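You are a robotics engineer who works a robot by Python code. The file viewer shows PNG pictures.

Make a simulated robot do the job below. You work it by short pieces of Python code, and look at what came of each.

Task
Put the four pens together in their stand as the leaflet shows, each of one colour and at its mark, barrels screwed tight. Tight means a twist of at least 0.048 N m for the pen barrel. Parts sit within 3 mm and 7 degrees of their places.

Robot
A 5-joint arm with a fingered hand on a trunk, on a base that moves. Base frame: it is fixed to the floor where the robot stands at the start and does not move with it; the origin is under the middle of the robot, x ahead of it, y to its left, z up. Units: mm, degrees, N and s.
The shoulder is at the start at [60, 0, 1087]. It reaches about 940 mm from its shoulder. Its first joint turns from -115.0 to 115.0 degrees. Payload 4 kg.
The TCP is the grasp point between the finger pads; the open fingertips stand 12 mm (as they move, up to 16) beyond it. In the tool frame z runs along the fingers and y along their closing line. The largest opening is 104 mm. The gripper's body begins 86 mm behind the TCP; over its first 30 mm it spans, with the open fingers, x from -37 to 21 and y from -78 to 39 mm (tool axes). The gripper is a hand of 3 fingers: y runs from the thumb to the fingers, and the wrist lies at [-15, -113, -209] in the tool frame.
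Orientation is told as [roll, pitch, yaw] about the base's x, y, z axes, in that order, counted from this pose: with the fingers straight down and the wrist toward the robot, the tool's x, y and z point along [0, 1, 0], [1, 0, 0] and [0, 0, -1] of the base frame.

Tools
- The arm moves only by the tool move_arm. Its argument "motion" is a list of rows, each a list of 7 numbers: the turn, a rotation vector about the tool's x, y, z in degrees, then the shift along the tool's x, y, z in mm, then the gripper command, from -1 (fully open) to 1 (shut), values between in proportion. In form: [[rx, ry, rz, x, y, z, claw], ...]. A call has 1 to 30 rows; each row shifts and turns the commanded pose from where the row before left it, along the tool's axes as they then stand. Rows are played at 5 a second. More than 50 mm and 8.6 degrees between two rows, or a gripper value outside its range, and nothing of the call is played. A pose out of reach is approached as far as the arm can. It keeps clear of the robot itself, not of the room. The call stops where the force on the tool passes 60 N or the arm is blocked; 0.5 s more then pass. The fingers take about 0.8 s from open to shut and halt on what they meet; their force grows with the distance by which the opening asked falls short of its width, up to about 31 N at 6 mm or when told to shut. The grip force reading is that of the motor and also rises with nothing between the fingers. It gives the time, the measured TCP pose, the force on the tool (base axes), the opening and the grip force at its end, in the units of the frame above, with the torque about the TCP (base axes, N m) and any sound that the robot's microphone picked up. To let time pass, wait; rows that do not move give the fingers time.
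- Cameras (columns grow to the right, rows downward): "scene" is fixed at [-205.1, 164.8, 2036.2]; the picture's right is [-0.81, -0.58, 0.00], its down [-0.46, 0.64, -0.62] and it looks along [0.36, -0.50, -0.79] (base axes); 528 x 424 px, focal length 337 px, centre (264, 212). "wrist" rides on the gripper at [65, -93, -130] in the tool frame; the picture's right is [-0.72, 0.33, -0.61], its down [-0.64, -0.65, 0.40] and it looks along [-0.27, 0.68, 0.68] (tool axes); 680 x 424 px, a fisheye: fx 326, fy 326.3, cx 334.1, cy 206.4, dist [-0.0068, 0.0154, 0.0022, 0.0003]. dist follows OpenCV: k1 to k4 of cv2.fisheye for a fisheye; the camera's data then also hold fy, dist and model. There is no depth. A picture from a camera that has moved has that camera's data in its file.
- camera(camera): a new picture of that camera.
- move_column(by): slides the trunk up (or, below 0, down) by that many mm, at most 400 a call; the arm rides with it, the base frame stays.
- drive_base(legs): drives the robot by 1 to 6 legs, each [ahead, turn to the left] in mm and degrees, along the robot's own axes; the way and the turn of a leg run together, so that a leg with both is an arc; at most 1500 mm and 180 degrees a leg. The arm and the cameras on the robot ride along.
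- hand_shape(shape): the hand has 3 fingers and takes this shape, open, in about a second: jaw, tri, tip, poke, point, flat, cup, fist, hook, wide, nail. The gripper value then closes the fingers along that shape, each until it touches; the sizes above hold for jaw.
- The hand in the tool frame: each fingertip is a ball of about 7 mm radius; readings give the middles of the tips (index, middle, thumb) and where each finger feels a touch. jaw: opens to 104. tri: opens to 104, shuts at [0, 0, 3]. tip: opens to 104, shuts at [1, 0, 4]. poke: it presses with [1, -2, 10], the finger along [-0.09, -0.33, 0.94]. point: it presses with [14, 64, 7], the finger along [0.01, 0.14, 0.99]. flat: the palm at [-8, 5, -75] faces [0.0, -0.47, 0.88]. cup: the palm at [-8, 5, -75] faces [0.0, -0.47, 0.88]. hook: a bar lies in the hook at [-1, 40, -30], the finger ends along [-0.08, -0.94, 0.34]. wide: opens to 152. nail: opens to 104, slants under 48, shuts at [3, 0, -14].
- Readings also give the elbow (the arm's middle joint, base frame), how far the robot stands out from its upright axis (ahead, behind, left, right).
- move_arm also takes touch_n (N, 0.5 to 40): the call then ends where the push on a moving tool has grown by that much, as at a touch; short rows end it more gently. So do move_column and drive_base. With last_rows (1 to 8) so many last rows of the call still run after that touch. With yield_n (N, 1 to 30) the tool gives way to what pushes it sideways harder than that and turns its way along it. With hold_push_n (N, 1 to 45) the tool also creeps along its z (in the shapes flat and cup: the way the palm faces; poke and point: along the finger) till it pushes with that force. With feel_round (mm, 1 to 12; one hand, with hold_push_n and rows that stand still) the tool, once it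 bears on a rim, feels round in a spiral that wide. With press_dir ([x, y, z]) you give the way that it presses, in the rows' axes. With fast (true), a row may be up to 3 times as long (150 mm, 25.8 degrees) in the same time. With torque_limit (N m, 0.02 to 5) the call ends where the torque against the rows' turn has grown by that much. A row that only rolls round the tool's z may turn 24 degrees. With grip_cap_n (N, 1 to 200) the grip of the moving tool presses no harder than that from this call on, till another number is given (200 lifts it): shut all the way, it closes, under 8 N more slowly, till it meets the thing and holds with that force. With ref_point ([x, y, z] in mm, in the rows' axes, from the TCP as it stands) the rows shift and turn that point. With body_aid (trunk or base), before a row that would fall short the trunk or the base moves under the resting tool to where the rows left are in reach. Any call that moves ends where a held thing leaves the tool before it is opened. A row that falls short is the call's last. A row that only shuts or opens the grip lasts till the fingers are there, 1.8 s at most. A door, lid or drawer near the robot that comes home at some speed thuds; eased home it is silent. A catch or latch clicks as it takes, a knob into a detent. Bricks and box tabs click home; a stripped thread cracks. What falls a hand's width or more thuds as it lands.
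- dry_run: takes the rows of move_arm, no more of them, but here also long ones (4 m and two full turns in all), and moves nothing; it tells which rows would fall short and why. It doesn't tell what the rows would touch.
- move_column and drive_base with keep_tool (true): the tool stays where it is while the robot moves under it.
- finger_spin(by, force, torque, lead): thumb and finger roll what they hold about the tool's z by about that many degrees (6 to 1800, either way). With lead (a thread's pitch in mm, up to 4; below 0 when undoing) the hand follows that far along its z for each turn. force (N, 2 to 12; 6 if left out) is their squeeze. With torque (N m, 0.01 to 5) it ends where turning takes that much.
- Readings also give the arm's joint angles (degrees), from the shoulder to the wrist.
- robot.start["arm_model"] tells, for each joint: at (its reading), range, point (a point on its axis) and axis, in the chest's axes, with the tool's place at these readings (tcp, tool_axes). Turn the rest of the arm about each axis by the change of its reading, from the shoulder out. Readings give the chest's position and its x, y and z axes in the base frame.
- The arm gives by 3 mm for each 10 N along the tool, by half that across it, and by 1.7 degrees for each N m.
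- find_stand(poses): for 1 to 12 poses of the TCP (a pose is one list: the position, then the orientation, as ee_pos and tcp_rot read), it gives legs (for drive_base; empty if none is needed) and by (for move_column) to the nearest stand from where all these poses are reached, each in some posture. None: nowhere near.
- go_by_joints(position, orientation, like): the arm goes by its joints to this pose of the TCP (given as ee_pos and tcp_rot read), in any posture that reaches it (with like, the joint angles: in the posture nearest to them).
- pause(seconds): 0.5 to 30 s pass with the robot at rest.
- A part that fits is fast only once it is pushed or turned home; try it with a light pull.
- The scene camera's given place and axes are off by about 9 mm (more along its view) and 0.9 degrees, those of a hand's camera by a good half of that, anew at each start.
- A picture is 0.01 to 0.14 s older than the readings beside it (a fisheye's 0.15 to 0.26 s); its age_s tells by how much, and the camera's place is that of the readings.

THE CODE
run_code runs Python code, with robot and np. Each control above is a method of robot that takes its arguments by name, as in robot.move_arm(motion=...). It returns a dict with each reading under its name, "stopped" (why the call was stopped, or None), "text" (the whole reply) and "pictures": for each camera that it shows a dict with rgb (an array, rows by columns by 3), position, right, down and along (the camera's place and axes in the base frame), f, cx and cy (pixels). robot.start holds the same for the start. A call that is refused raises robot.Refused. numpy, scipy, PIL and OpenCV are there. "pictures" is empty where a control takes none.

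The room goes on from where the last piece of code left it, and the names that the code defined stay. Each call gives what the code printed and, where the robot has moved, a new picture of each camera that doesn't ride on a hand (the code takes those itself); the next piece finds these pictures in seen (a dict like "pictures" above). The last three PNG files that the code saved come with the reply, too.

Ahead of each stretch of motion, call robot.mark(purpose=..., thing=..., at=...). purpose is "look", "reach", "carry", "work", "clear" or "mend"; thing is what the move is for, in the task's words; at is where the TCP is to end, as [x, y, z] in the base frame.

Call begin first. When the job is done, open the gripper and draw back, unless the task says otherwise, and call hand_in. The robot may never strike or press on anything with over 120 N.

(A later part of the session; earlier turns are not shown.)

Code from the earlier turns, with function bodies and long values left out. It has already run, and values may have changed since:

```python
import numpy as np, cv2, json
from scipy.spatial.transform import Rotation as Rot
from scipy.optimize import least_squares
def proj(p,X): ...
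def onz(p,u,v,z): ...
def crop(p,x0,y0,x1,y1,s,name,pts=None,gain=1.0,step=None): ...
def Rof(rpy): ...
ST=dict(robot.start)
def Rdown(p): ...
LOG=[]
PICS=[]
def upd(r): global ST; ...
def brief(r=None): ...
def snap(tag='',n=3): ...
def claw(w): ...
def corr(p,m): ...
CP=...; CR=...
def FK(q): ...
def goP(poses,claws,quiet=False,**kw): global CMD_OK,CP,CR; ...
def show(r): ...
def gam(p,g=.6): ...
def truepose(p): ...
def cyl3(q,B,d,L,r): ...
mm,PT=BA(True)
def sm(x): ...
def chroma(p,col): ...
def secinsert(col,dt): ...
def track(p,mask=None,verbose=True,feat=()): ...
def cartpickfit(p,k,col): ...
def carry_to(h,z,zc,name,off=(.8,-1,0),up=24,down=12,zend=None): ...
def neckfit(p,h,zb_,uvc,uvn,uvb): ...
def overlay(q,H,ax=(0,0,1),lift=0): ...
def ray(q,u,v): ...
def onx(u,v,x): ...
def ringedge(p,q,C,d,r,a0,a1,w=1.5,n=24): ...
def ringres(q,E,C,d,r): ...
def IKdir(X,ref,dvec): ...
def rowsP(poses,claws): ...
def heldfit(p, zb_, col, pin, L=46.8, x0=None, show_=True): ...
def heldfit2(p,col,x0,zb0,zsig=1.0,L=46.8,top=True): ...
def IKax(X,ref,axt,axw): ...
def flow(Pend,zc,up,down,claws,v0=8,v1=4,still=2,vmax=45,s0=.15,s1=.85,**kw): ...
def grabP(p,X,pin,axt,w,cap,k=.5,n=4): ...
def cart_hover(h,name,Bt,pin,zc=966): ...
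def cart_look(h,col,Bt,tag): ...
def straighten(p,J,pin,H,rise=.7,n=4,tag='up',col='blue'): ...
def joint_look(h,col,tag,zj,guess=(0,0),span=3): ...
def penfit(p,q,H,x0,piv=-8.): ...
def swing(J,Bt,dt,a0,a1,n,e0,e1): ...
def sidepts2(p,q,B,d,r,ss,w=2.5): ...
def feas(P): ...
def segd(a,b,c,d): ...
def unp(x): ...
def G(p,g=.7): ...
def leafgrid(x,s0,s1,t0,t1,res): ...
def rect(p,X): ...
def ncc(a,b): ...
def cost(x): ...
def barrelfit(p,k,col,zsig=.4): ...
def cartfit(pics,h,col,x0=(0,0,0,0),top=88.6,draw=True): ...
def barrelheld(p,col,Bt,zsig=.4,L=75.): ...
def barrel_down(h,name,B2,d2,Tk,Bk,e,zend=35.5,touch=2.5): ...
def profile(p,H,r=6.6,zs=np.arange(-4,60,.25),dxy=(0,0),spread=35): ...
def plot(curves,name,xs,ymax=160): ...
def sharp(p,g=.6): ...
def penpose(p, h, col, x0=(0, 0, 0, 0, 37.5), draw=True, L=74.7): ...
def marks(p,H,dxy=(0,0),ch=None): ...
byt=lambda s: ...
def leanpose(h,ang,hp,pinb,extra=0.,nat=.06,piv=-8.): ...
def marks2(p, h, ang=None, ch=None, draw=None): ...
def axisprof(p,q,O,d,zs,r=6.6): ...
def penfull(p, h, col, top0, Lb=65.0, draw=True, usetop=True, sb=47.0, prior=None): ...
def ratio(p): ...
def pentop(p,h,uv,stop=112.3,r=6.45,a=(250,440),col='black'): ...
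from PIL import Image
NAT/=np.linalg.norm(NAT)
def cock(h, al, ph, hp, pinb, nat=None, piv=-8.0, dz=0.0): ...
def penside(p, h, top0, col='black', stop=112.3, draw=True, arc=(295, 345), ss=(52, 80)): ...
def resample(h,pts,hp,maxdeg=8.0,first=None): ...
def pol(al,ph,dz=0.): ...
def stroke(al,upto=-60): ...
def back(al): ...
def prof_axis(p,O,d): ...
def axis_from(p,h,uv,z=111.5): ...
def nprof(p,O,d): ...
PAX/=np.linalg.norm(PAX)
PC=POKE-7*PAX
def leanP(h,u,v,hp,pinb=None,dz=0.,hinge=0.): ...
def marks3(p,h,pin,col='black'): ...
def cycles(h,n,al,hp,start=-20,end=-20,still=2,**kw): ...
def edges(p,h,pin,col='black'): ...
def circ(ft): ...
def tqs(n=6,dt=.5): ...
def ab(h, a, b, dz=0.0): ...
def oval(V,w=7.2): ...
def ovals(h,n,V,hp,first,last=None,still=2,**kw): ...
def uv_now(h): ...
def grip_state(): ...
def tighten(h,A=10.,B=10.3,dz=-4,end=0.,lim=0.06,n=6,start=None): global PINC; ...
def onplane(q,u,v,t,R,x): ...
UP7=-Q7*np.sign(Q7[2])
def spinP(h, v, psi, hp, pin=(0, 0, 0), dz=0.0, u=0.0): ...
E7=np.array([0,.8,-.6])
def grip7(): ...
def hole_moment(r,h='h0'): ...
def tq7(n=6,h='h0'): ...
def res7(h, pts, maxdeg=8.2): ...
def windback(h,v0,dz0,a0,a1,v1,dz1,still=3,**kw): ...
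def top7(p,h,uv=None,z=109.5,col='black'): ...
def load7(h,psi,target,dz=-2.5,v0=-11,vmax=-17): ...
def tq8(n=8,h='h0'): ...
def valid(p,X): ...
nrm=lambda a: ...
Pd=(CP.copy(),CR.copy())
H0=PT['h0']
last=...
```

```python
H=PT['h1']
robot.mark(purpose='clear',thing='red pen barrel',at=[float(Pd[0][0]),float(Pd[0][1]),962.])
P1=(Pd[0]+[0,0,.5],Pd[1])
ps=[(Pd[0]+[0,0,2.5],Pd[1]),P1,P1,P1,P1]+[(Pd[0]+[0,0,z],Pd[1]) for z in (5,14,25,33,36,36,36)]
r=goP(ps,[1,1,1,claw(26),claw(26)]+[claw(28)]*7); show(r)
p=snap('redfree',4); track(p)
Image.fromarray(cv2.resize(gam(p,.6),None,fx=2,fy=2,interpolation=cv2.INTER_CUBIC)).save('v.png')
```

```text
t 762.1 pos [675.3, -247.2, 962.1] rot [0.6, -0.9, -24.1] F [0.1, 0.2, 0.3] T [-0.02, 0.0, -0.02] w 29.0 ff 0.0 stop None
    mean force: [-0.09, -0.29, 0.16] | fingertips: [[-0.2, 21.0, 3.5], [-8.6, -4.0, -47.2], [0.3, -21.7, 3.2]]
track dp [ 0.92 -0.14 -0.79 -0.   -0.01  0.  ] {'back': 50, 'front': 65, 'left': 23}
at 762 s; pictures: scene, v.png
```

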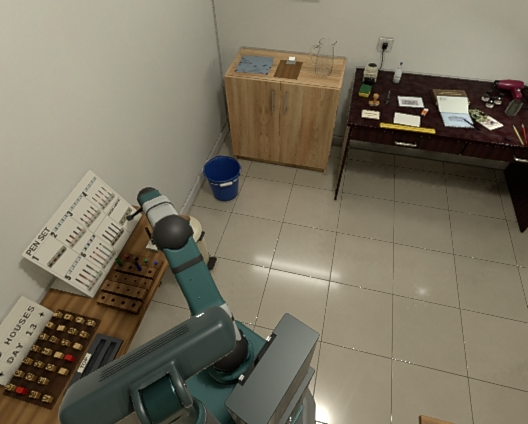

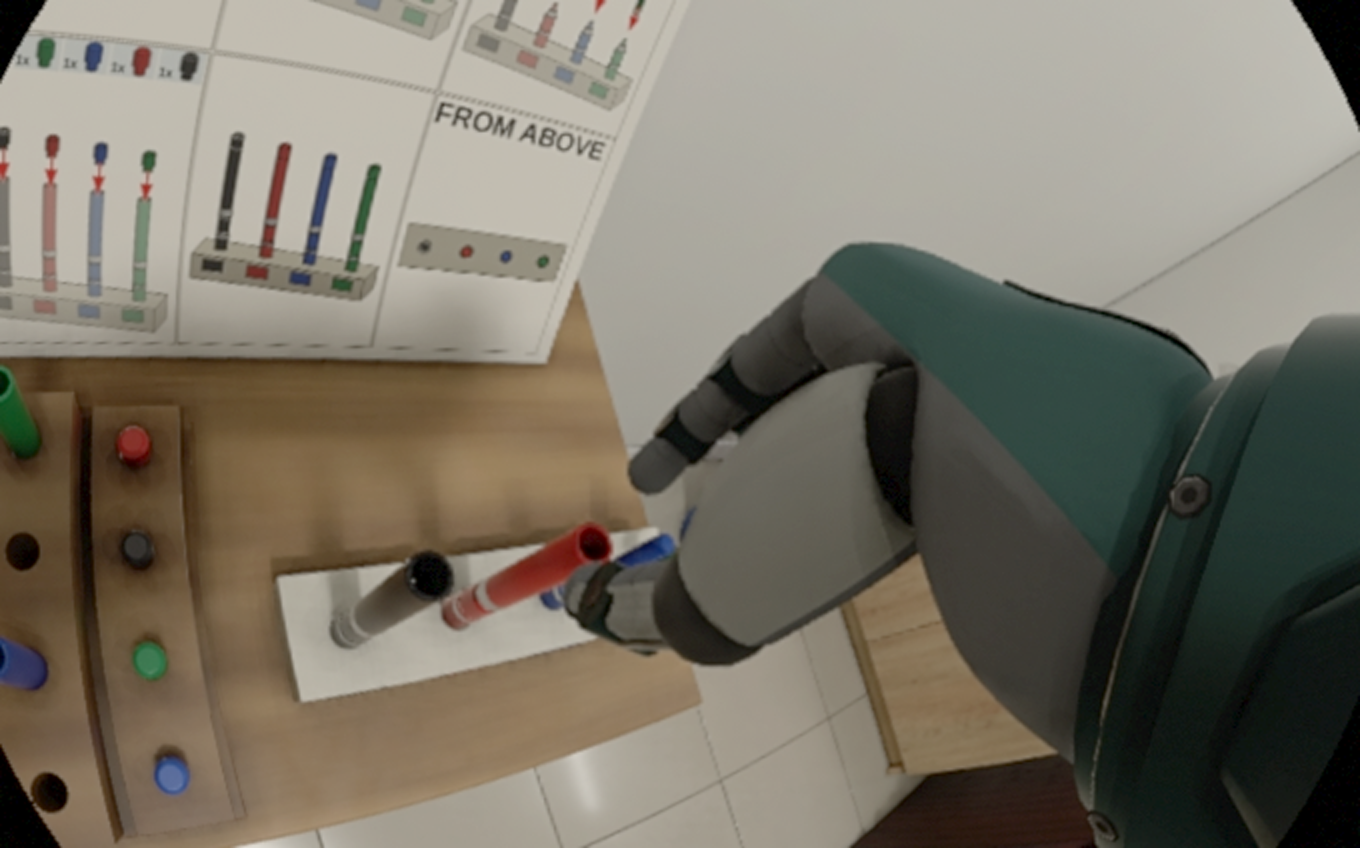

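```python
O1,d1=pentop(p,'h1',(297,271.5),112.3,6.45,(250,440),'red'); Image.open('v.png').save('v2.png')
O0,d0=pentop(p,'h0',(216,287),109.5,6.45,(230,430),'black')
def ballP(h,X,tilt,psi,pin=None):
    # index tip's ball at X; the last joint's axis tipped by tilt (+ away from the robot), turned by psi (ccw from above)
    pin=PC if pin is None else pin; X=np.array(X,float); ey=Rdown(PT[h])[:,1]
    def res(x):
        p,R=FK([*x,-psi]); return np.r_[p+R@pin-X,300*((R@UP7)@ey-np.sin(np.radians(tilt)))]
    f=least_squares(res,[20,45,70,55]); p,R=FK([*f.x,-psi]); ballP.q=np.r_[f.x,-psi]; ballP.err=np.abs(f.fun).max()
    return X-R@pin,R
def ballX(h,al,az,L):
    # point at length L up the pen that leans al toward azimuth az (base frame, degrees)
    a,f=np.radians([al,az]); return PT[h]+[0,0,-8]+(L+8)*np.array([np.sin(a)*np.cos(f),np.sin(a)*np.sin(f),np.cos(a)])
for h in ('h0','h1','h2','h3'):
    raz=np.degrees(np.arctan2(*Rdown(PT[h])[1::-1,1]))
    for al,tl in ((0,-8),(0,-14),(14,-14)):
        out=[]
        for psi in (168,0,-168):
            P=ballP(h,ballX(h,al,raz+180,116),tl,psi); out.append((ballP.q.round(0),round(ballP.err,1)))
        print(h,round(raz),al,tl,out)
```

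```text
top [  1.51  -0.91 112.33] lean 0.8 at 84 in tool [-1.14 -0.58 49.08] [ 0.01  0.03 -1.  ]
top [ -0.22  -0.6  109.52] lean 0.3 at 84 in tool [ 33.73 -37.31  48.92] [ 0.01  0.02 -1.  ]
h0 -20 0 -8 [(array([  16.,   39.,   83.,   51., -168.]), np.float64(0.0)), (array([20., 51., 59., 62.,  0.]), np.float64(0.0)), (array([ 18.,  38.,  85.,  50., 168.]), np.float64(0.0))]
h0 -20 0 -14 [(array([  16.,   35.,   90.,   41., -168.]), np.float64(0.0)), (array([20., 46., 69., 52.,  0.]), np.float64(0.0)), (array([ 18.,  35.,  91.,  40., 168.]), np.float64(0.0))]
h0 -20 14 -14 [(array([  16.,   31.,   97.,   37., -168.]), np.float64(0.0)), (array([20., 41., 78., 47.,  0.]), np.float64(0.0)), (array([ 18.,  31.,  99.,  37., 168.]), np.float64(0.0))]
h1 -23 0 -8 [(array([  20.,   44.,   73.,   55., -168.]), np.float64(0.0)), (array([23., 60., 43., 69.,  0.]), np.float64(0.0)), (array([ 21.,  43.,  75.,  54., 168.]), np.float64(0.0))]
h1 -23 0 -14 [(array([  20.,   41.,   80.,   45., -168.]), np.float64(0.0)), (array([23., 53., 56., 57.,  0.]), np.float64(0.0)), (array([ 21.,  40.,  82.,  44., 168.]), np.float64(0.0))]
h1 -23 14 -14 [(array([  20.,   36.,   89.,   41., -168.]), np.float64(0.0)), (array([23., 47., 68., 52.,  0.]), np.float64(0.0)), (array([ 21.,  35.,  91.,  40., 168.]), np.float64(0.0))]
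h2 -26 0 -8 [(array([  23.,   51.,   60.,   61., -168.]), np.float64(0.0)), (array([26., 76., 12., 83.,  0.]), np.float64(5.4)), (array([ 24.,  50.,  63.,  59., 168.]), np.float64(0.0))]
h2 -26 0 -14 [(array([  23.,   47.,   69.,   50., -168.]), np.float64(0.0)), (array([26., 63., 36., 67.,  0.]), np.float64(0.0)), (array([ 24.,  46.,  72.,  49., 168.]), np.float64(0.0))]
h2 -26 14 -14 [(array([  23.,   42.,   79.,   45., -168.]), np.float64(0.0)), (array([26., 54., 54., 58.,  0.]), np.float64(0.0)), (array([ 24.,  41.,  81.,  44., 168.]), np.float64(0.0))]
h3 -29 0 -8 [(array([  26.,   61.,   42.,   69., -168.]), np.float64(0.0)), (array([29., 76., 12., 79.,  0.]), np.float64(24.4)), (array([ 27.,  59.,  46.,  67., 168.]), np.float64(0.0))]
h3 -29 0 -14 [(array([  26.,   54.,   55.,   56., -168.]), np.float64(0.0)), (array([29., 76., 12., 76.,  0.]), np.float64(11.0)), (array([ 27.,  53.,  58.,  55., 168.]), np.float64(0.0))]
h3 -29 14 -14 [(array([  26.,   48.,   67.,   50., -168.]), np.float64(0.0)), (array([29., 66., 31., 69.,  0.]), np.float64(0.0)), (array([ 27.,  47.,  70.,  49., 168.]), np.float64(0.0))]
at 762 s; pictures: v2.png, v.png
```

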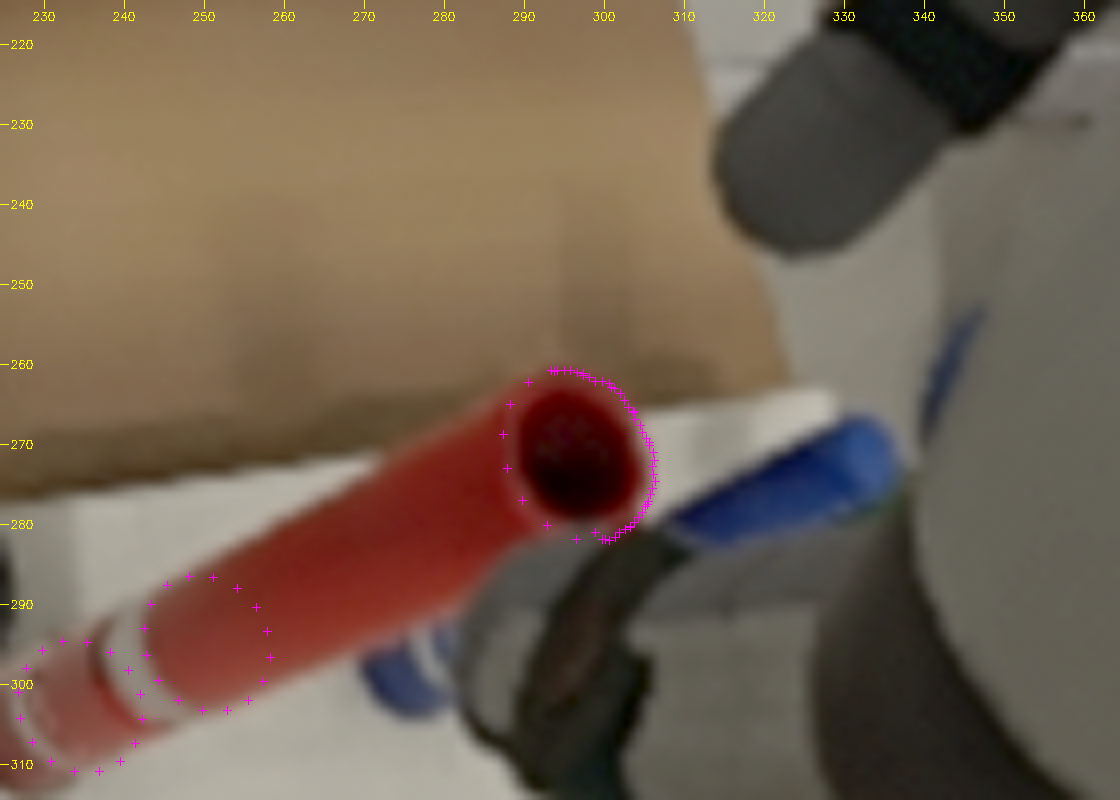

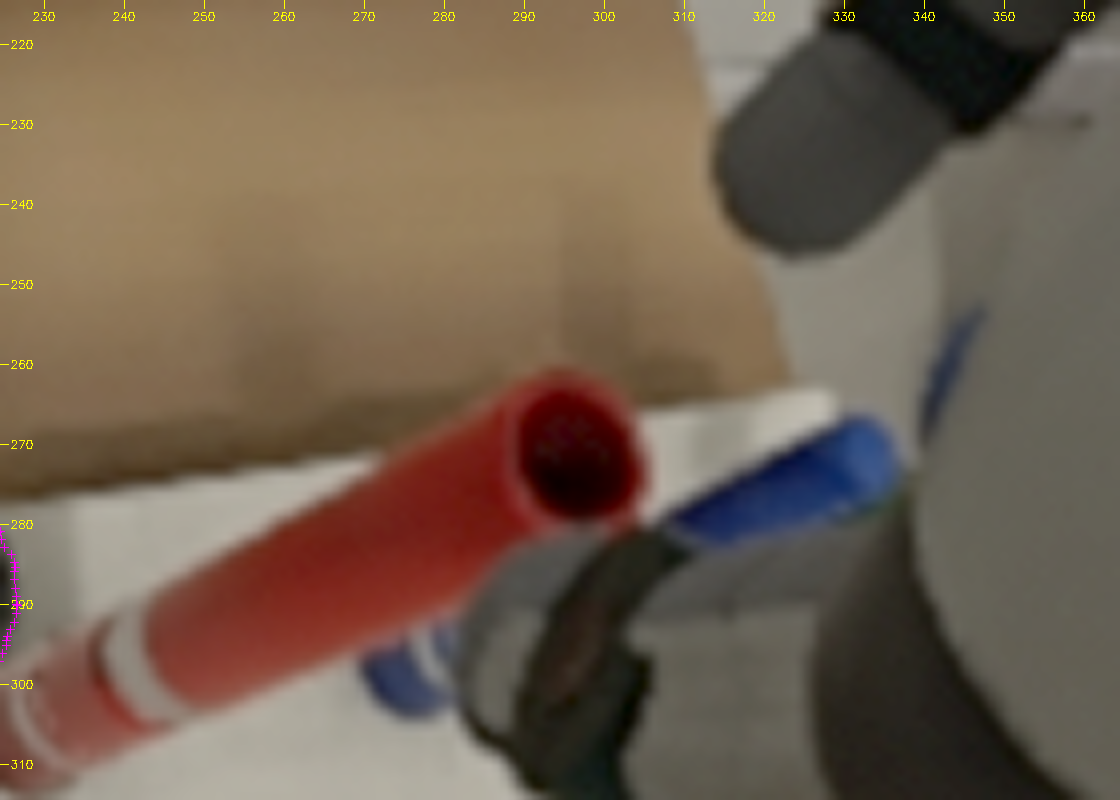

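```python
RAZ={h:np.degrees(np.arctan2(*Rdown(PT[h])[1::-1,1])) for h in ('h0','h1','h2','h3')}
def fclear(P,tops):
    s=np.arange(0,70,2.); C=P[0]+(PC-s[:,None]*PAX)@P[1].T; rr=np.interp(s,[0,15,25,70],[7,7.5,9,10]); best=99
    for h,z in tops.items():
        T=PT[h]+[0,0,z]; dr=np.maximum(np.linalg.norm(C[:,:2]-T[:2],axis=1)-6.55,0); dz=np.maximum(C[:,2]-T[2],0); best=min(best,(np.hypot(dr,dz)-rr).min())
    return best
for h,tops,L in (('h1',{'h0':109.5},112),('h0',{'h1':109.5},112),('h2',{'h1':109.5,'h3':112.3},112),('h3',{'h2':109.5},112)):
    for daz in (0,10,20,30,45):
        for al,tl in ((14,-14),(14,-10),(11,-10)):
            c=[fclear(ballP(h,ballX(h,al,RAZ[h]+180+daz,L),tl,psi),tops) for psi in range(-168,169,12)]
            print(h,daz,al,tl,'%.1f'%min(c),end=' | ')
        print()
```

```text
h1 0 14 -14 5.9 | h1 0 14 -10 6.2 | h1 0 11 -10 7.3 | 
h1 10 14 -14 8.6 | h1 10 14 -10 8.8 | h1 10 11 -10 9.3 | 
h1 20 14 -14 11.0 | h1 20 14 -10 11.3 | h1 20 11 -10 11.2 | 
h1 30 14 -14 13.1 | h1 30 14 -10 13.5 | h1 30 11 -10 13.2 | 
h1 45 14 -14 15.8 | h1 45 14 -10 16.5 | h1 45 11 -10 15.9 | 
h0 0 14 -14 36.9 | h0 0 14 -10 33.9 | h0 0 11 -10 31.4 | 
h0 10 14 -14 35.3 | h0 10 14 -10 32.4 | h0 10 11 -10 30.0 | 
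h0 20 14 -14 33.3 | h0 20 14 -10 30.5 | h0 20 11 -10 28.3 | 
h0 30 14 -14 30.6 | h0 30 14 -10 27.9 | h0 30 11 -10 26.5 | 
h0 45 14 -14 26.3 | h0 45 14 -10 23.9 | h0 45 11 -10 23.0 | 
h2 0 14 -14 4.6 | h2 0 14 -10 5.0 | h2 0 11 -10 6.4 | 
h2 10 14 -14 7.2 | h2 10 14 -10 7.6 | h2 10 11 -10 8.5 | 
h2 20 14 -14 9.7 | h2 20 14 -10 10.1 | h2 20 11 -10 10.5 | 
h2 30 14 -14 11.9 | h2 30 14 -10 12.4 | h2 30 11 -10 12.4 | 
h2 45 14 -14 14.8 | h2 45 14 -10 15.6 | h2 45 11 -10 14.8 | 
h3 0 14 -14 3.8 | h3 0 14 -10 4.2 | h3 0 11 -10 5.6 | 
h3 10 14 -14 6.2 | h3 10 14 -10 6.7 | h3 10 11 -10 7.6 | 
h3 20 14 -14 8.7 | h3 20 14 -10 9.2 | h3 20 11 -10 9.6 | 
h3 30 14 -14 10.9 | h3 30 14 -10 11.6 | h3 30 11 -10 11.5 | 
h3 45 14 -14 14.0 | h3 45 14 -10 14.9 | h3 45 11 -10 14.0 |
at 762 s; pictures: none, as the robot has not moved
```

```python
DAZ=15.; OFF=np.zeros(3)
def BP(h,al,L,tl,psi,o=(0,0,0)): return ballP(h,ballX(h,al,RAZ[h]+180+DAZ,L)+OFF+np.array(o,float),tl,psi)
def bpath(h,pts,maxdeg=8.3,maxmm=14.):
    pts=np.array(pts,float); X=[pts[0]]
    for a,b in zip(pts[:-1],pts[1:]):
        n=max(1,int(np.ceil(np.abs((b-a)*[1,.5,.5,.2]).max()))); X+=[a+(b-a)*k/n for k in range(1,n+1)]
    X=np.array(X); Ps=[BP(h,*x) for x in X]
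    st=[max(np.degrees(Rot.from_matrix(a[1].T@b[1]).magnitude())/maxdeg,np.linalg.norm(a[0]-b[0])/maxmm,abs(x[1]-y[1])/(maxmm/3)) for a,b,x,y in zip(Ps[:-1],Ps[1:],X[:-1],X[1:])]
    L=np.r_[0,np.cumsum(st)]; n=int(np.ceil(L[-1]))
    return [BP(h,*[np.interp(s,L,X[:,j]) for j in range(4)]) for s in np.linspace(0,L[-1],n+1)[1:]]
def rowsof(poses,c=1):
    p,R=CP,CR;rows=[]
    for q,Rn in poses:
        rows.append([*map(float,Rot.from_matrix(R.T@Rn).as_rotvec(degrees=True)),*map(float,R.T@(q-p)),float(c)]);p,R=np.array(q,float),Rn
    return rows
def bstate(r,h):
    F=np.array(r['mean force'] if 'mean force' in r else r['contact_force']); R=Rof(r['tcp_rot']); t=np.array(r['ee_pos']); c=np.array(r['fingertips'][0]); X=t+R@c; v=X-PT[h]+[0,0,8]; d=v/np.linalg.norm(v)
    Tb=np.array(r['torque'])-np.cross(R@c/1000,F); M=Tb+np.cross(v/1000,F)
    print('  q7 %.0f lean %.1f L %.1f Fax %.1f Flat %.1f M %.2f twist %.3f'%(r['joint angles'][6],np.degrees(np.arccos(d[2])),np.linalg.norm(v)-8,F@d,np.linalg.norm(F-(F@d)*d),np.linalg.norm(M-(M@d)*d),Tb@d),'tip',c,'touch',(r.get('touch') or [None])[0],r['stopped'],r.get('heard'))
    return F@d,np.linalg.norm(M-(M@d)*d)
Ph=BP('h1',0,126,-12,0,[1,-.8,0])
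ps=[ballP('h1',(CP+CR@PC)*(1-s)+(Ph[0]+Ph[1]@PC)*s,-36+24*s,-1*(1-s)) for s in (.28,.56,.82,1)]
for psi in (168,-168):
    print(robot.dry_run(motion=rowsof(ps+bpath('h1',[(0,126,-12,0),(14,126,-14,0),(14,126,-14,psi)])))['text'][:400])
robot.mark(purpose='reach',thing='red pen barrel',at=[float(v) for v in Ph[0]])
r=upd(robot.hand_shape(shape='poke')); 
r=goP(ps+[Ph]*3,1,grip_cap_n=200); show(r); bstate(r,'h1')
p=snap('redhover',4); track(p); t,R=truepose(p); print('ball true',t+R@np.array(ST['fingertips'][0])-H,'cmd',CP+CR@PC-H)
Image.fromarray(cv2.resize(gam(p,.6),None,fx=2,fy=2,interpolation=cv2.INTER_CUBIC)).save('v.png')
```

```text
every row is in reach
fingertips at the last pose, as now bent (base frame): [[633.0, -233.0, 934.0], [617.0, -215.0, 986.0], [655.0, -248.0, 968.0]]
every row is in reach
fingertips at the last pose, as now bent (base frame): [[631.0, -239.0, 935.0], [610.0, -224.0, 986.0], [657.0, -243.0, 969.0]]
t 765.3 pos [676.2, -247.6, 957.2] rot [0.1, 25.0, -23.6] F [-0.1, 0.7, 0.5] T [0.02, 0.03, 0.02] w 0.0 ff 0.0 stop None
    mean force: [-0.04, -0.02, 0.38] | fingertips: [[2.3, 1.2, 2.9], [-9.3, -3.7, -47.2], [6.4, -2.7, -41.4]]
  q7 0 lean 1.0 L 125.2 Fax 0.4 Flat 0.1 M 0.03 twist 0.021 tip [2.3 1.2 2.9] touch None None None
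track dp [-0.67  0.17 -0.48  0.    0.01 -0.02] {'back': 62, 'front': 40, 'left': 23}
ball true [  1.26   0.73 124.72] cmd [  1.   -0.8 126. ]
at 765 s; pictures: scene, v.png
```

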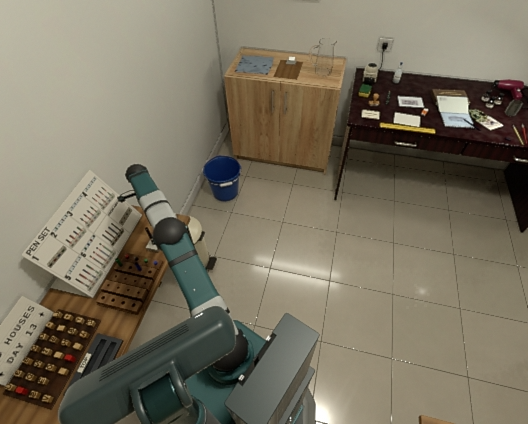

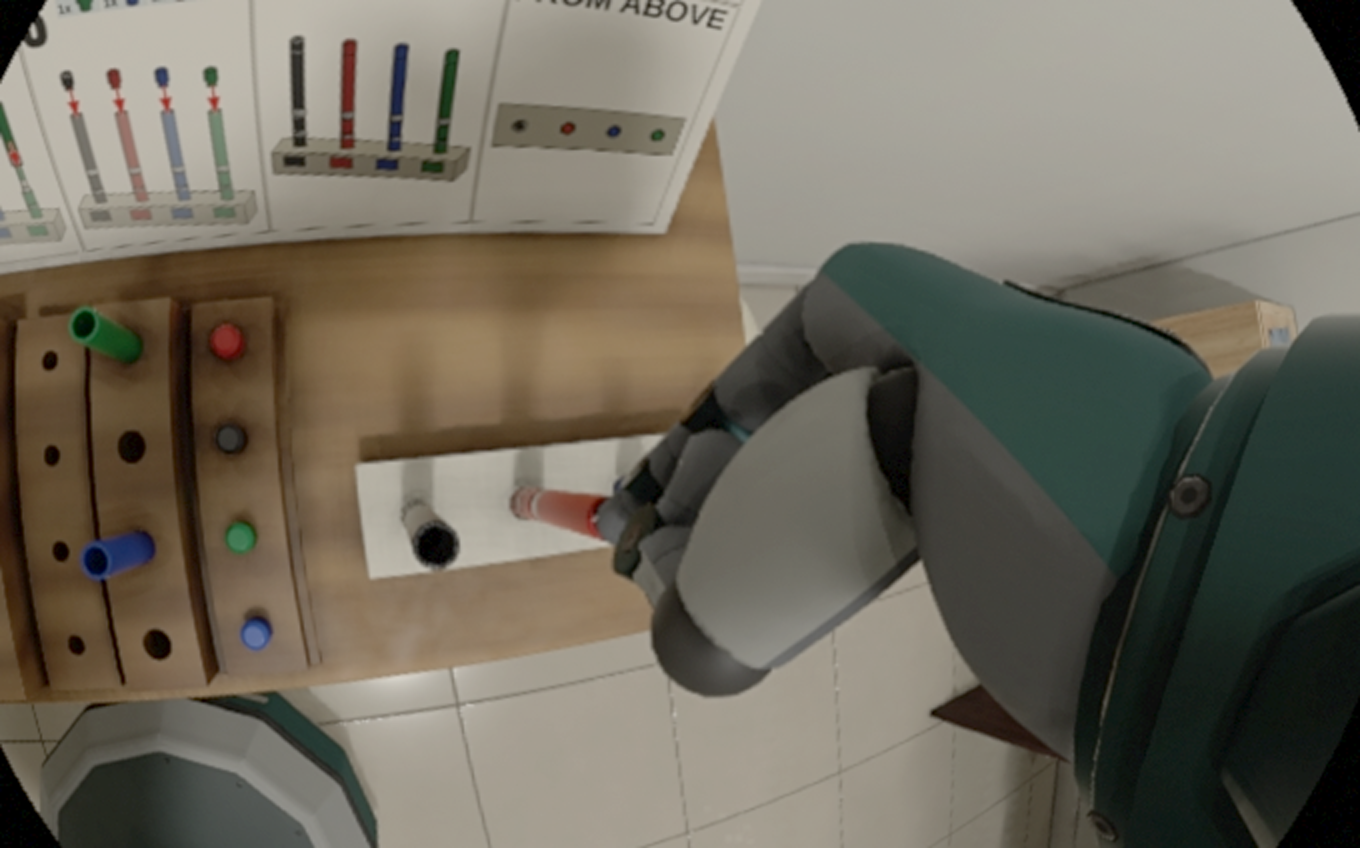

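```python
o=[1.4,-2.0,0]
ps=[BP('h1',0,L,-12,0,o) for L in (122,119,116.5,114.5,113)]; ps+=[ps[-1]]*3
robot.mark(purpose='work',thing='red pen barrel',at=[float(v) for v in ps[-1][0]])
r=goP(ps,1); bstate(r,'h1')
def look(tag,h):
    p=snap(tag,4); track(p,verbose=False); t,R=truepose(p); print('ball true',t+R@np.array(ST['fingertips'][0])-PT[h],'cmd',CP+CR@PC-PT[h]); crop(gam(p,.6),225,200,365,305,8,'v.png'); return p
p=look('redin','h1')
```

```text
t 767.4 pos [676.1, -250.2, 947.7] rot [0.1, 24.9, -23.7] F [1.4, 0.3, 4.9] T [0.02, -0.03, 0.01] w 0.0 ff 0.1 stop None
  q7 0 lean 0.1 L 117.3 Fax 5.2 Flat 0.3 M 0.04 twist 0.011 tip [ 2.8 -1.6  2.5] touch [2.2, 2.9, 5.8] None None
ball true [ -0.22   0.29 115.91] cmd [  1.4  -2.  113. ]
at 767 s; pictures: scene, v.png
```

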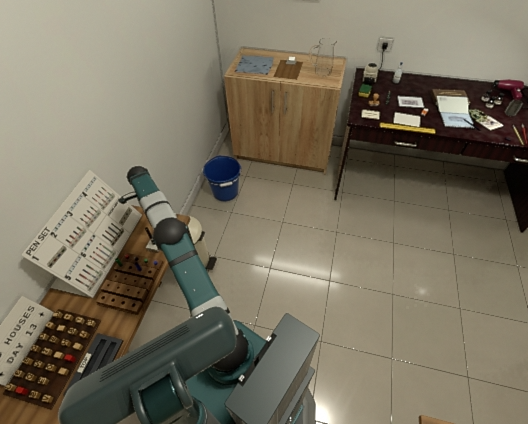

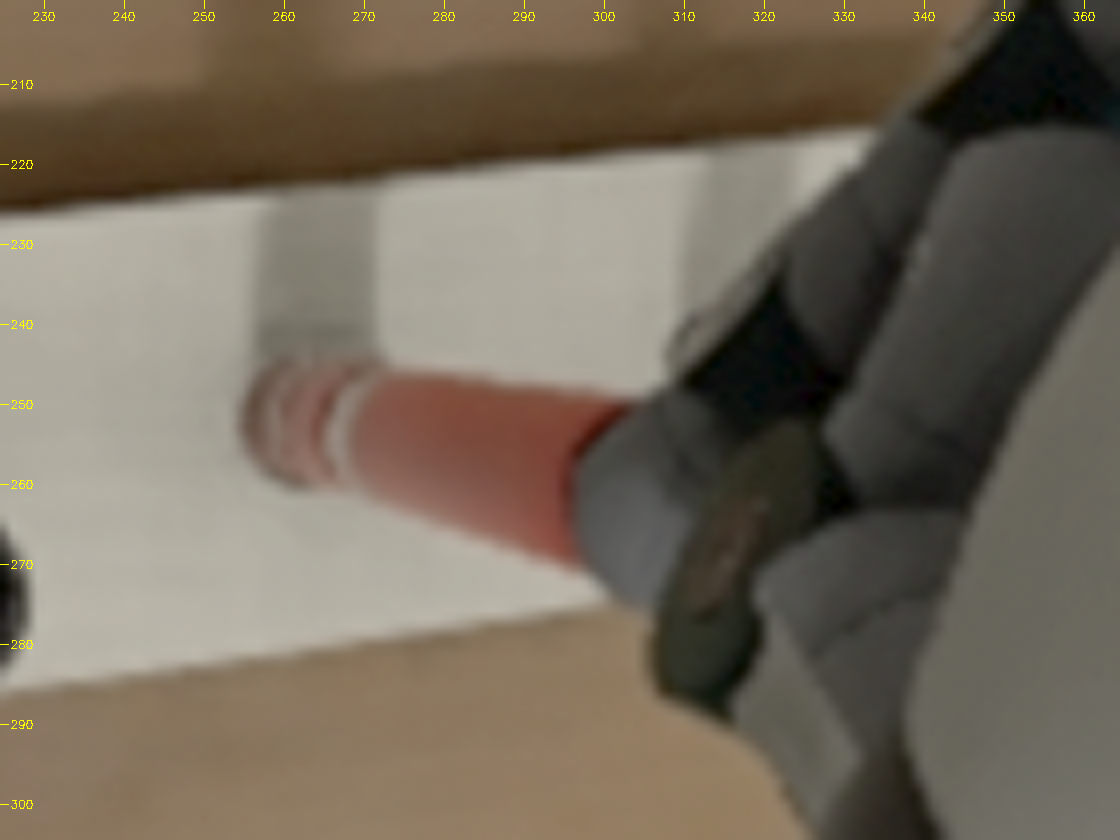

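```python
OFF=np.array([1.0,-1.3,0])
ps=[BP('h1',al,L,-12,0) for al,L in ((1,111),(4,110),(7.5,109.5),(10,109.5),(11.5,109.5))]; ps+=[ps[-1]]*3
r=goP(ps,1); bstate(r,'h1'); p=look('redlean','h1')
```

```text
t 769.5 pos [654.7, -245.1, 946.0] rot [0.0, 24.4, -23.6] F [0.9, 1.4, 16.1] T [0.08, -0.1, 0.01] w 0.0 ff 0.0 stop None
  q7 -0 lean 10.2 L 117.5 Fax 14.6 Flat 3.4 M 0.31 twist 0.005 tip [ 2.8 -1.6  2.5] touch [0.5, 2.6, 6.9] None None
ball true [-22.14   5.59 115.03] cmd [-22.19   2.02 107.14]
at 769 s; pictures: scene, v.png
```

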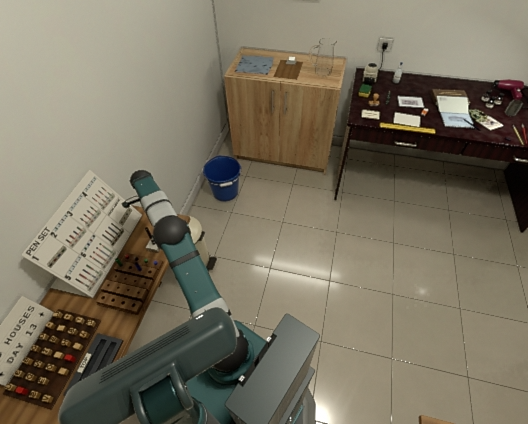

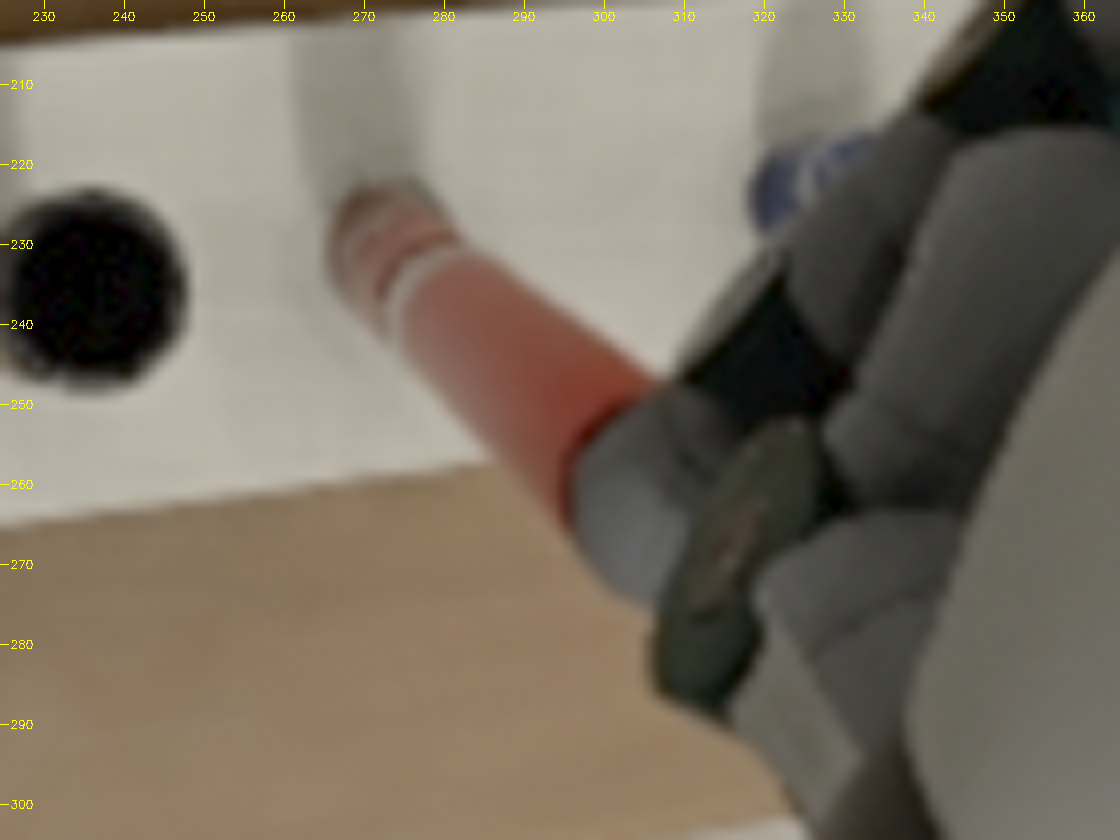

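```python
ps=[BP('h1',al,L,-13,0) for al,L in ((13,109.8),(14,110))]; ps+=[ps[-1]]*2
r=goP(ps,1,quiet=True); bstate(r,'h1')
ps=bpath('h1',[(14,110,-13,0),(14,109.8,-13,-80)]); ps+=[ps[-1]]*2
r=goP(ps,1,torque_limit=.06); bstate(r,'h1'); p=look('redspin1','h1')
```

```text
q7 0 lean 11.9 L 118.4 Fax 17.0 Flat 4.0 M 0.33 twist 0.034 tip [2.  0.1 3. ] touch [1.6, 4.3, 7.3] None None
t 773.7 pos [647.0, -244.4, 941.1] rot [15.9, 33.7, -96.8] F [-0.2, -0.3, 8.5] T [0.03, -0.01, 0.01] w 0.0 ff 0.1 stop None
  q7 80 lean 11.7 L 118.9 Fax 10.4 Flat 2.0 M 0.28 twist 0.009 tip [ 2.9 -6.1  0. ] touch [0.8, -3.5, 4.8] None None
ball true [-26.21   6.53 116.18] cmd [-27.21   2.74 106.3 ]
at 774 s; pictures: scene, v.png
```

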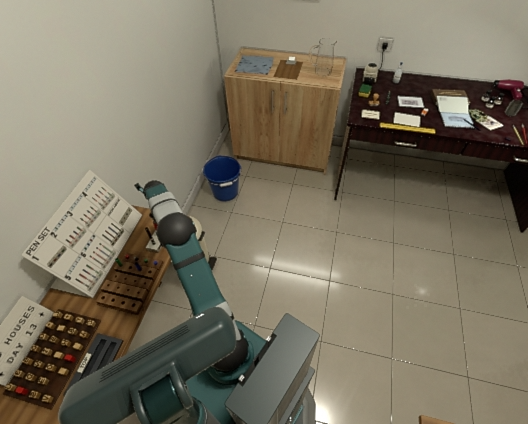

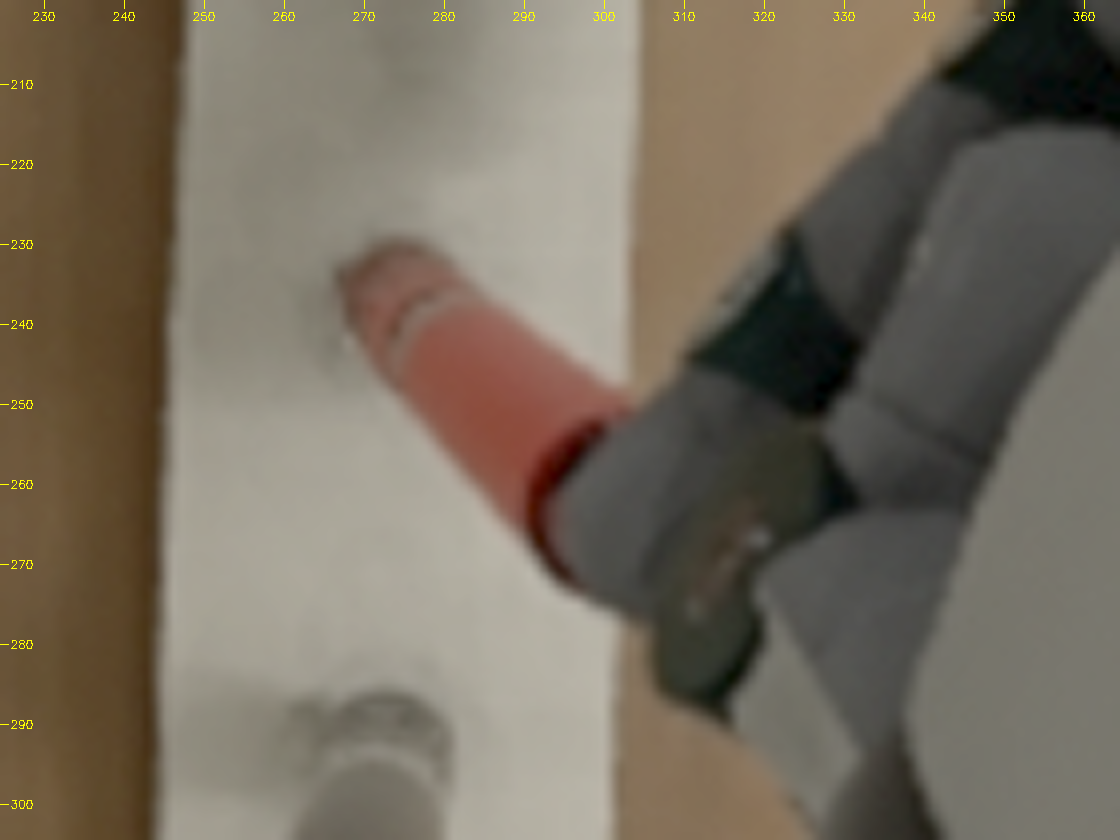

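```python
robot.mark(purpose='mend',thing='red pen barrel',at=[675.,-247.,995.])
ps=[BP('h1',al,L,-13,-80,o) for al,L,o in ((11,111.5,(0,0,0)),(7,113,(0,-1,0)),(3,114,(-.5,-2,0)),(1,114.5,(-.5,-2,0)),(1,117,(-.5,-2,0)),(1,122,(-.5,-2,0)))]
ps+=[BP('h1',1,L,-13,psi) for L,psi in ((134,-76),(150,-69),(162,-61),(168,-54))]
r=goP(ps,1); bstate(r,'h1')
r=upd(robot.hand_shape(shape='point')); brief(); show(r)
p=snap('point',4); track(p)
Image.fromarray(cv2.resize(gam(p,.6),None,fx=2,fy=2,interpolation=cv2.INTER_CUBIC)).save('v.png')
```

```text
t 776.1 pos [670.7, -248.4, 1000.2] rot [12.0, 28.7, -72.9] F [0.1, 0.2, 0.4] T [0.01, 0.0, -0.02] w 0.0 ff 0.1 stop None
  q7 54 lean 0.9 L 169.5 Fax 0.4 Flat 0.2 M 0.03 twist -0.020 tip [1.5 0.1 2.5] touch None None None
t 777.7 pos [670.9, -248.4, 999.9] rot [12.0, 28.8, -73.0] F [-0.6, -1.3, 0.1] T [0.0, 0.0, -0.02] w 0.0 ff 0.1 stop None
    fingertips: [[13.3, 63.8, 0.1], [-9.8, -6.8, -55.0], [18.4, 33.6, -26.9]]
track dp [ 0.1  -0.16 -0.81 -0.01 -0.01 -0.07] {'back': 93, 'front': 10, 'left': 16}
at 778 s; pictures: scene, v.png
```

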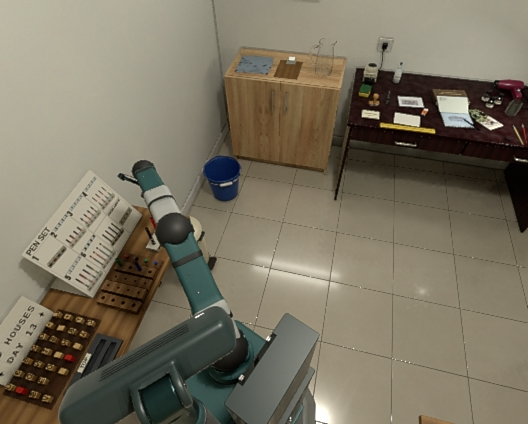

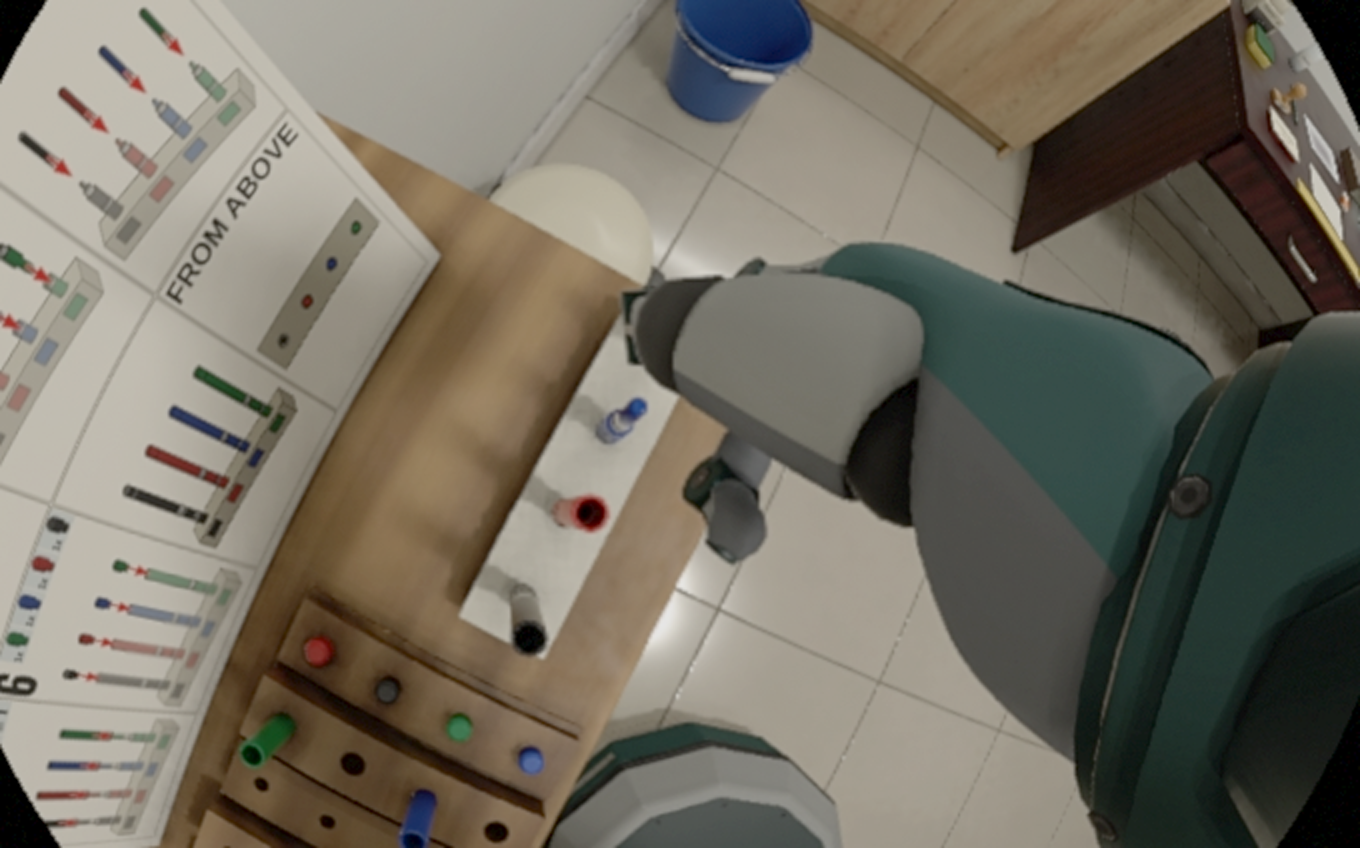

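```python
def mouth(p,h,col,z,uv=None,draw=True):
    q=corr(p,mm); H=PT[h]; pc=p if col=='black' else chroma(p,col); T=H+[0,0,z] if uv is None else onz(q,*uv,H[2]+z); d=np.array([0,0,1.])
    ax=proj(q,T)-proj(q,H); a=np.degrees(np.arctan2(ax[1],ax[0]))
    for w in (4,2.5,2):
        E=ringedge(pc,q,T,d,6.45,a-95,a+95,w=w); f=least_squares(lambda x:ringres(q,E,np.r_[x,T[2]],d,6.45),T[:2],loss='cauchy',f_scale=.3); T=np.r_[f.x,T[2]]
    u,v=proj(q,T).astype(int); print(h,'mouth',T-H)
    if draw: crop(gam(p,.6),max(u-50,0),max(v-40,0),u+50,v+40,10,'v.png',pts=np.vstack([E,cyl3(q,T,d,0,6.55)]))
    return T
T1=mouth(p,'h1','red',112.3)
PC_POKE,PAX_POKE=PC.copy(),PAX.copy()
PC=np.array([13.5,63.5,0.]); PAX=np.array([.01,.14,.99])
for h in ('h1','h2','h3'):
    for al,tl in ((0,-12),(0,-16),(0,-20),(14,-14)):
        out=[]
        for psi in (168,90,0,-90,-168):
            P=BP(h,al,118,tl,psi); out.append((int(ballP.q[2]),round(float(ballP.err),1)))
        print(h,al,tl,out)
```

```text
h1 mouth [  0.28  -0.45 112.3 ]
h1 0 -12 [(59, 0.0), (55, 0.0), (72, 0.0), (76, 0.0), (63, 0.0)]
h1 0 -16 [(66, 0.0), (63, 0.0), (78, 0.0), (82, 0.0), (70, 0.0)]
h1 0 -20 [(73, 0.0), (70, 0.0), (83, 0.0), (87, 0.0), (76, 0.0)]
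h1 14 -14 [(73, 0.0), (70, 0.0), (84, 0.0), (87, 0.0), (77, 0.0)]
h2 0 -12 [(41, 0.0), (36, 0.0), (60, 0.0), (64, 0.0), (48, 0.0)]
h2 0 -16 [(52, 0.0), (48, 0.0), (67, 0.0), (71, 0.0), (57, 0.0)]
h2 0 -20 [(60, 0.0), (57, 0.0), (73, 0.0), (77, 0.0), (65, 0.0)]
h2 14 -14 [(61, 0.0), (57, 0.0), (74, 0.0), (78, 0.0), (65, 0.0)]
h3 0 -12 [(12, 6.5), (12, 10.5), (42, 0.0), (49, 0.0), (12, 0.4)]
h3 0 -16 [(27, 0.0), (12, 0.9), (52, 0.0), (58, 0.0), (38, 0.0)]
h3 0 -20 [(43, 0.0), (37, 0.0), (60, 0.0), (65, 0.0), (49, 0.0)]
h3 14 -14 [(43, 0.0), (38, 0.0), (61, 0.0), (66, 0.0), (50, 0.0)]
at 778 s; pictures: v.png
```

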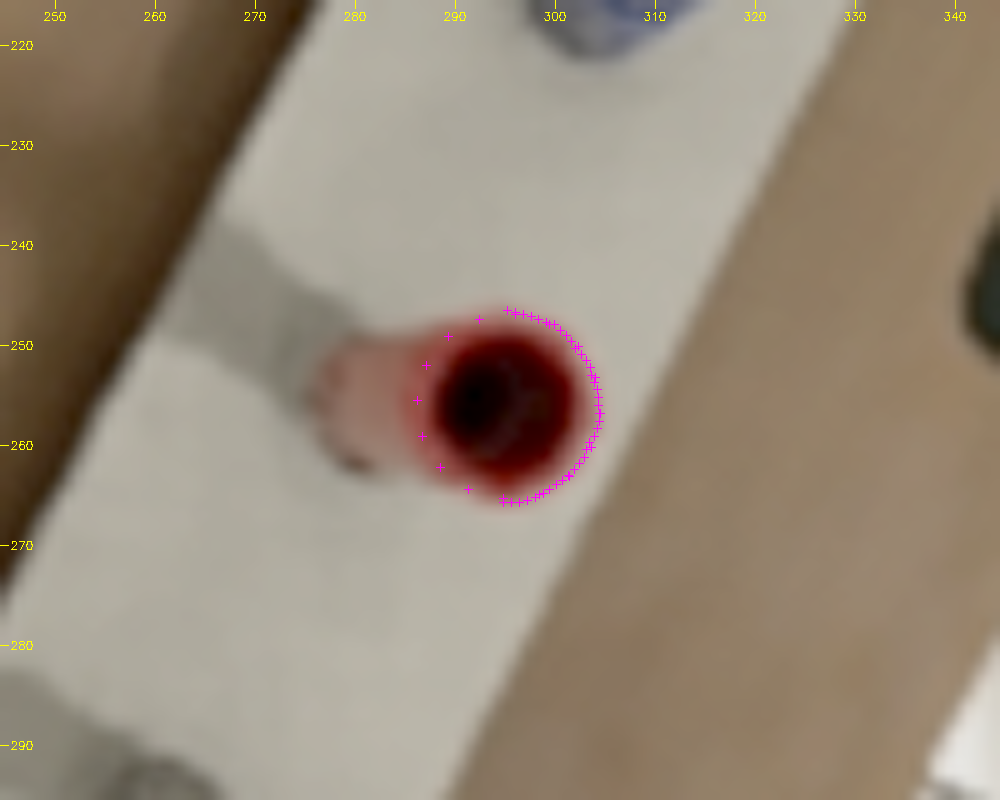

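```python
OFF=np.zeros(3); DAZ=0.
def wind(h,X1,tl0,tl1,psi0,psi1,step=23.,zc=None,h0=None):
    X0=CP+CR@PC; n=int(np.ceil(abs(psi1-psi0)/step))+1; ps=[]
    w=np.ones(n); w[0]=w[-1]=.55; S=np.cumsum(w)/w.sum()
    for s in S:
        k=sm(min(1,s/.8)); X=X0+(X1-X0)*k
        if zc is not None: X[2]+=max(0,zc-max(X0[2],X1[2]))*np.sin(np.pi*min(1,s/.9))**.5 if s<.9 else 0
        ps.append(ballP(h,X,tl0+(tl1-tl0)*s,psi0+(psi1-psi0)*s))
    return ps
print('ball now',CP+CR@PC-H)
ps=wind('h1',T1+[0,0,14],-13,-12,-54,166,zc=H[2]+134); ps+=[ps[-1]]*3
print(robot.dry_run(motion=rowsof(ps))['text'][:300])
robot.mark(purpose='reach',thing='red pen barrel',at=[float(v) for v in ps[-1][0]])
r=goP(ps,1,fast=True); show(r); bstate(r,'h1')
p=snap('redhover2',4); track(p); t,R=truepose(p); print('ball true',t+R@np.array(ST['fingertips'][0])-H,'cmd',CP+CR@PC-H); mouth(p,'h1','red',112.3)
Image.fromarray(cv2.resize(gam(p,.6),None,fx=2,fy=2,interpolation=cv2.INTER_CUBIC)).save('v2.png')
```

```text
ball now [ 25.43 -53.32 142.7 ]
every row is in reach
fingertips at the last pose, as now bent (base frame): [[676.0, -246.0, 954.0], [691.0, -234.0, 1045.0], [671.0, -252.0, 995.0]]
t 780.6 pos [718.2, -259.2, 1002.6] rot [-4.4, 48.6, 143.2] F [-0.4, -0.3, -0.3] T [0.01, -0.03, -0.04] w 0.0 ff 0.1 stop None
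    mean force: [-0.25, -0.07, -0.1] | fingertips: [[13.2, 62.4, 0.1], [-10.4, -7.0, -57.7], [18.1, 30.7, -26.8]]
  q7 -166 lean 1.3 L 126.2 Fax -0.1 Flat 0.3 M 0.07 twist -0.046 tip [13.2 62.4  0.1] touch None None None
track dp [-1.72  0.37 -1.52  0.02  0.04 -0.13] {'back': 63, 'front': 98, 'left': 9}
ball true [  0.87   1.56 124.81] cmd [  0.28  -0.45 126.3 ]
h1 mouth [  0.77   1.7  112.3 ]
at 781 s; pictures: scene, v.png, v2.png
```

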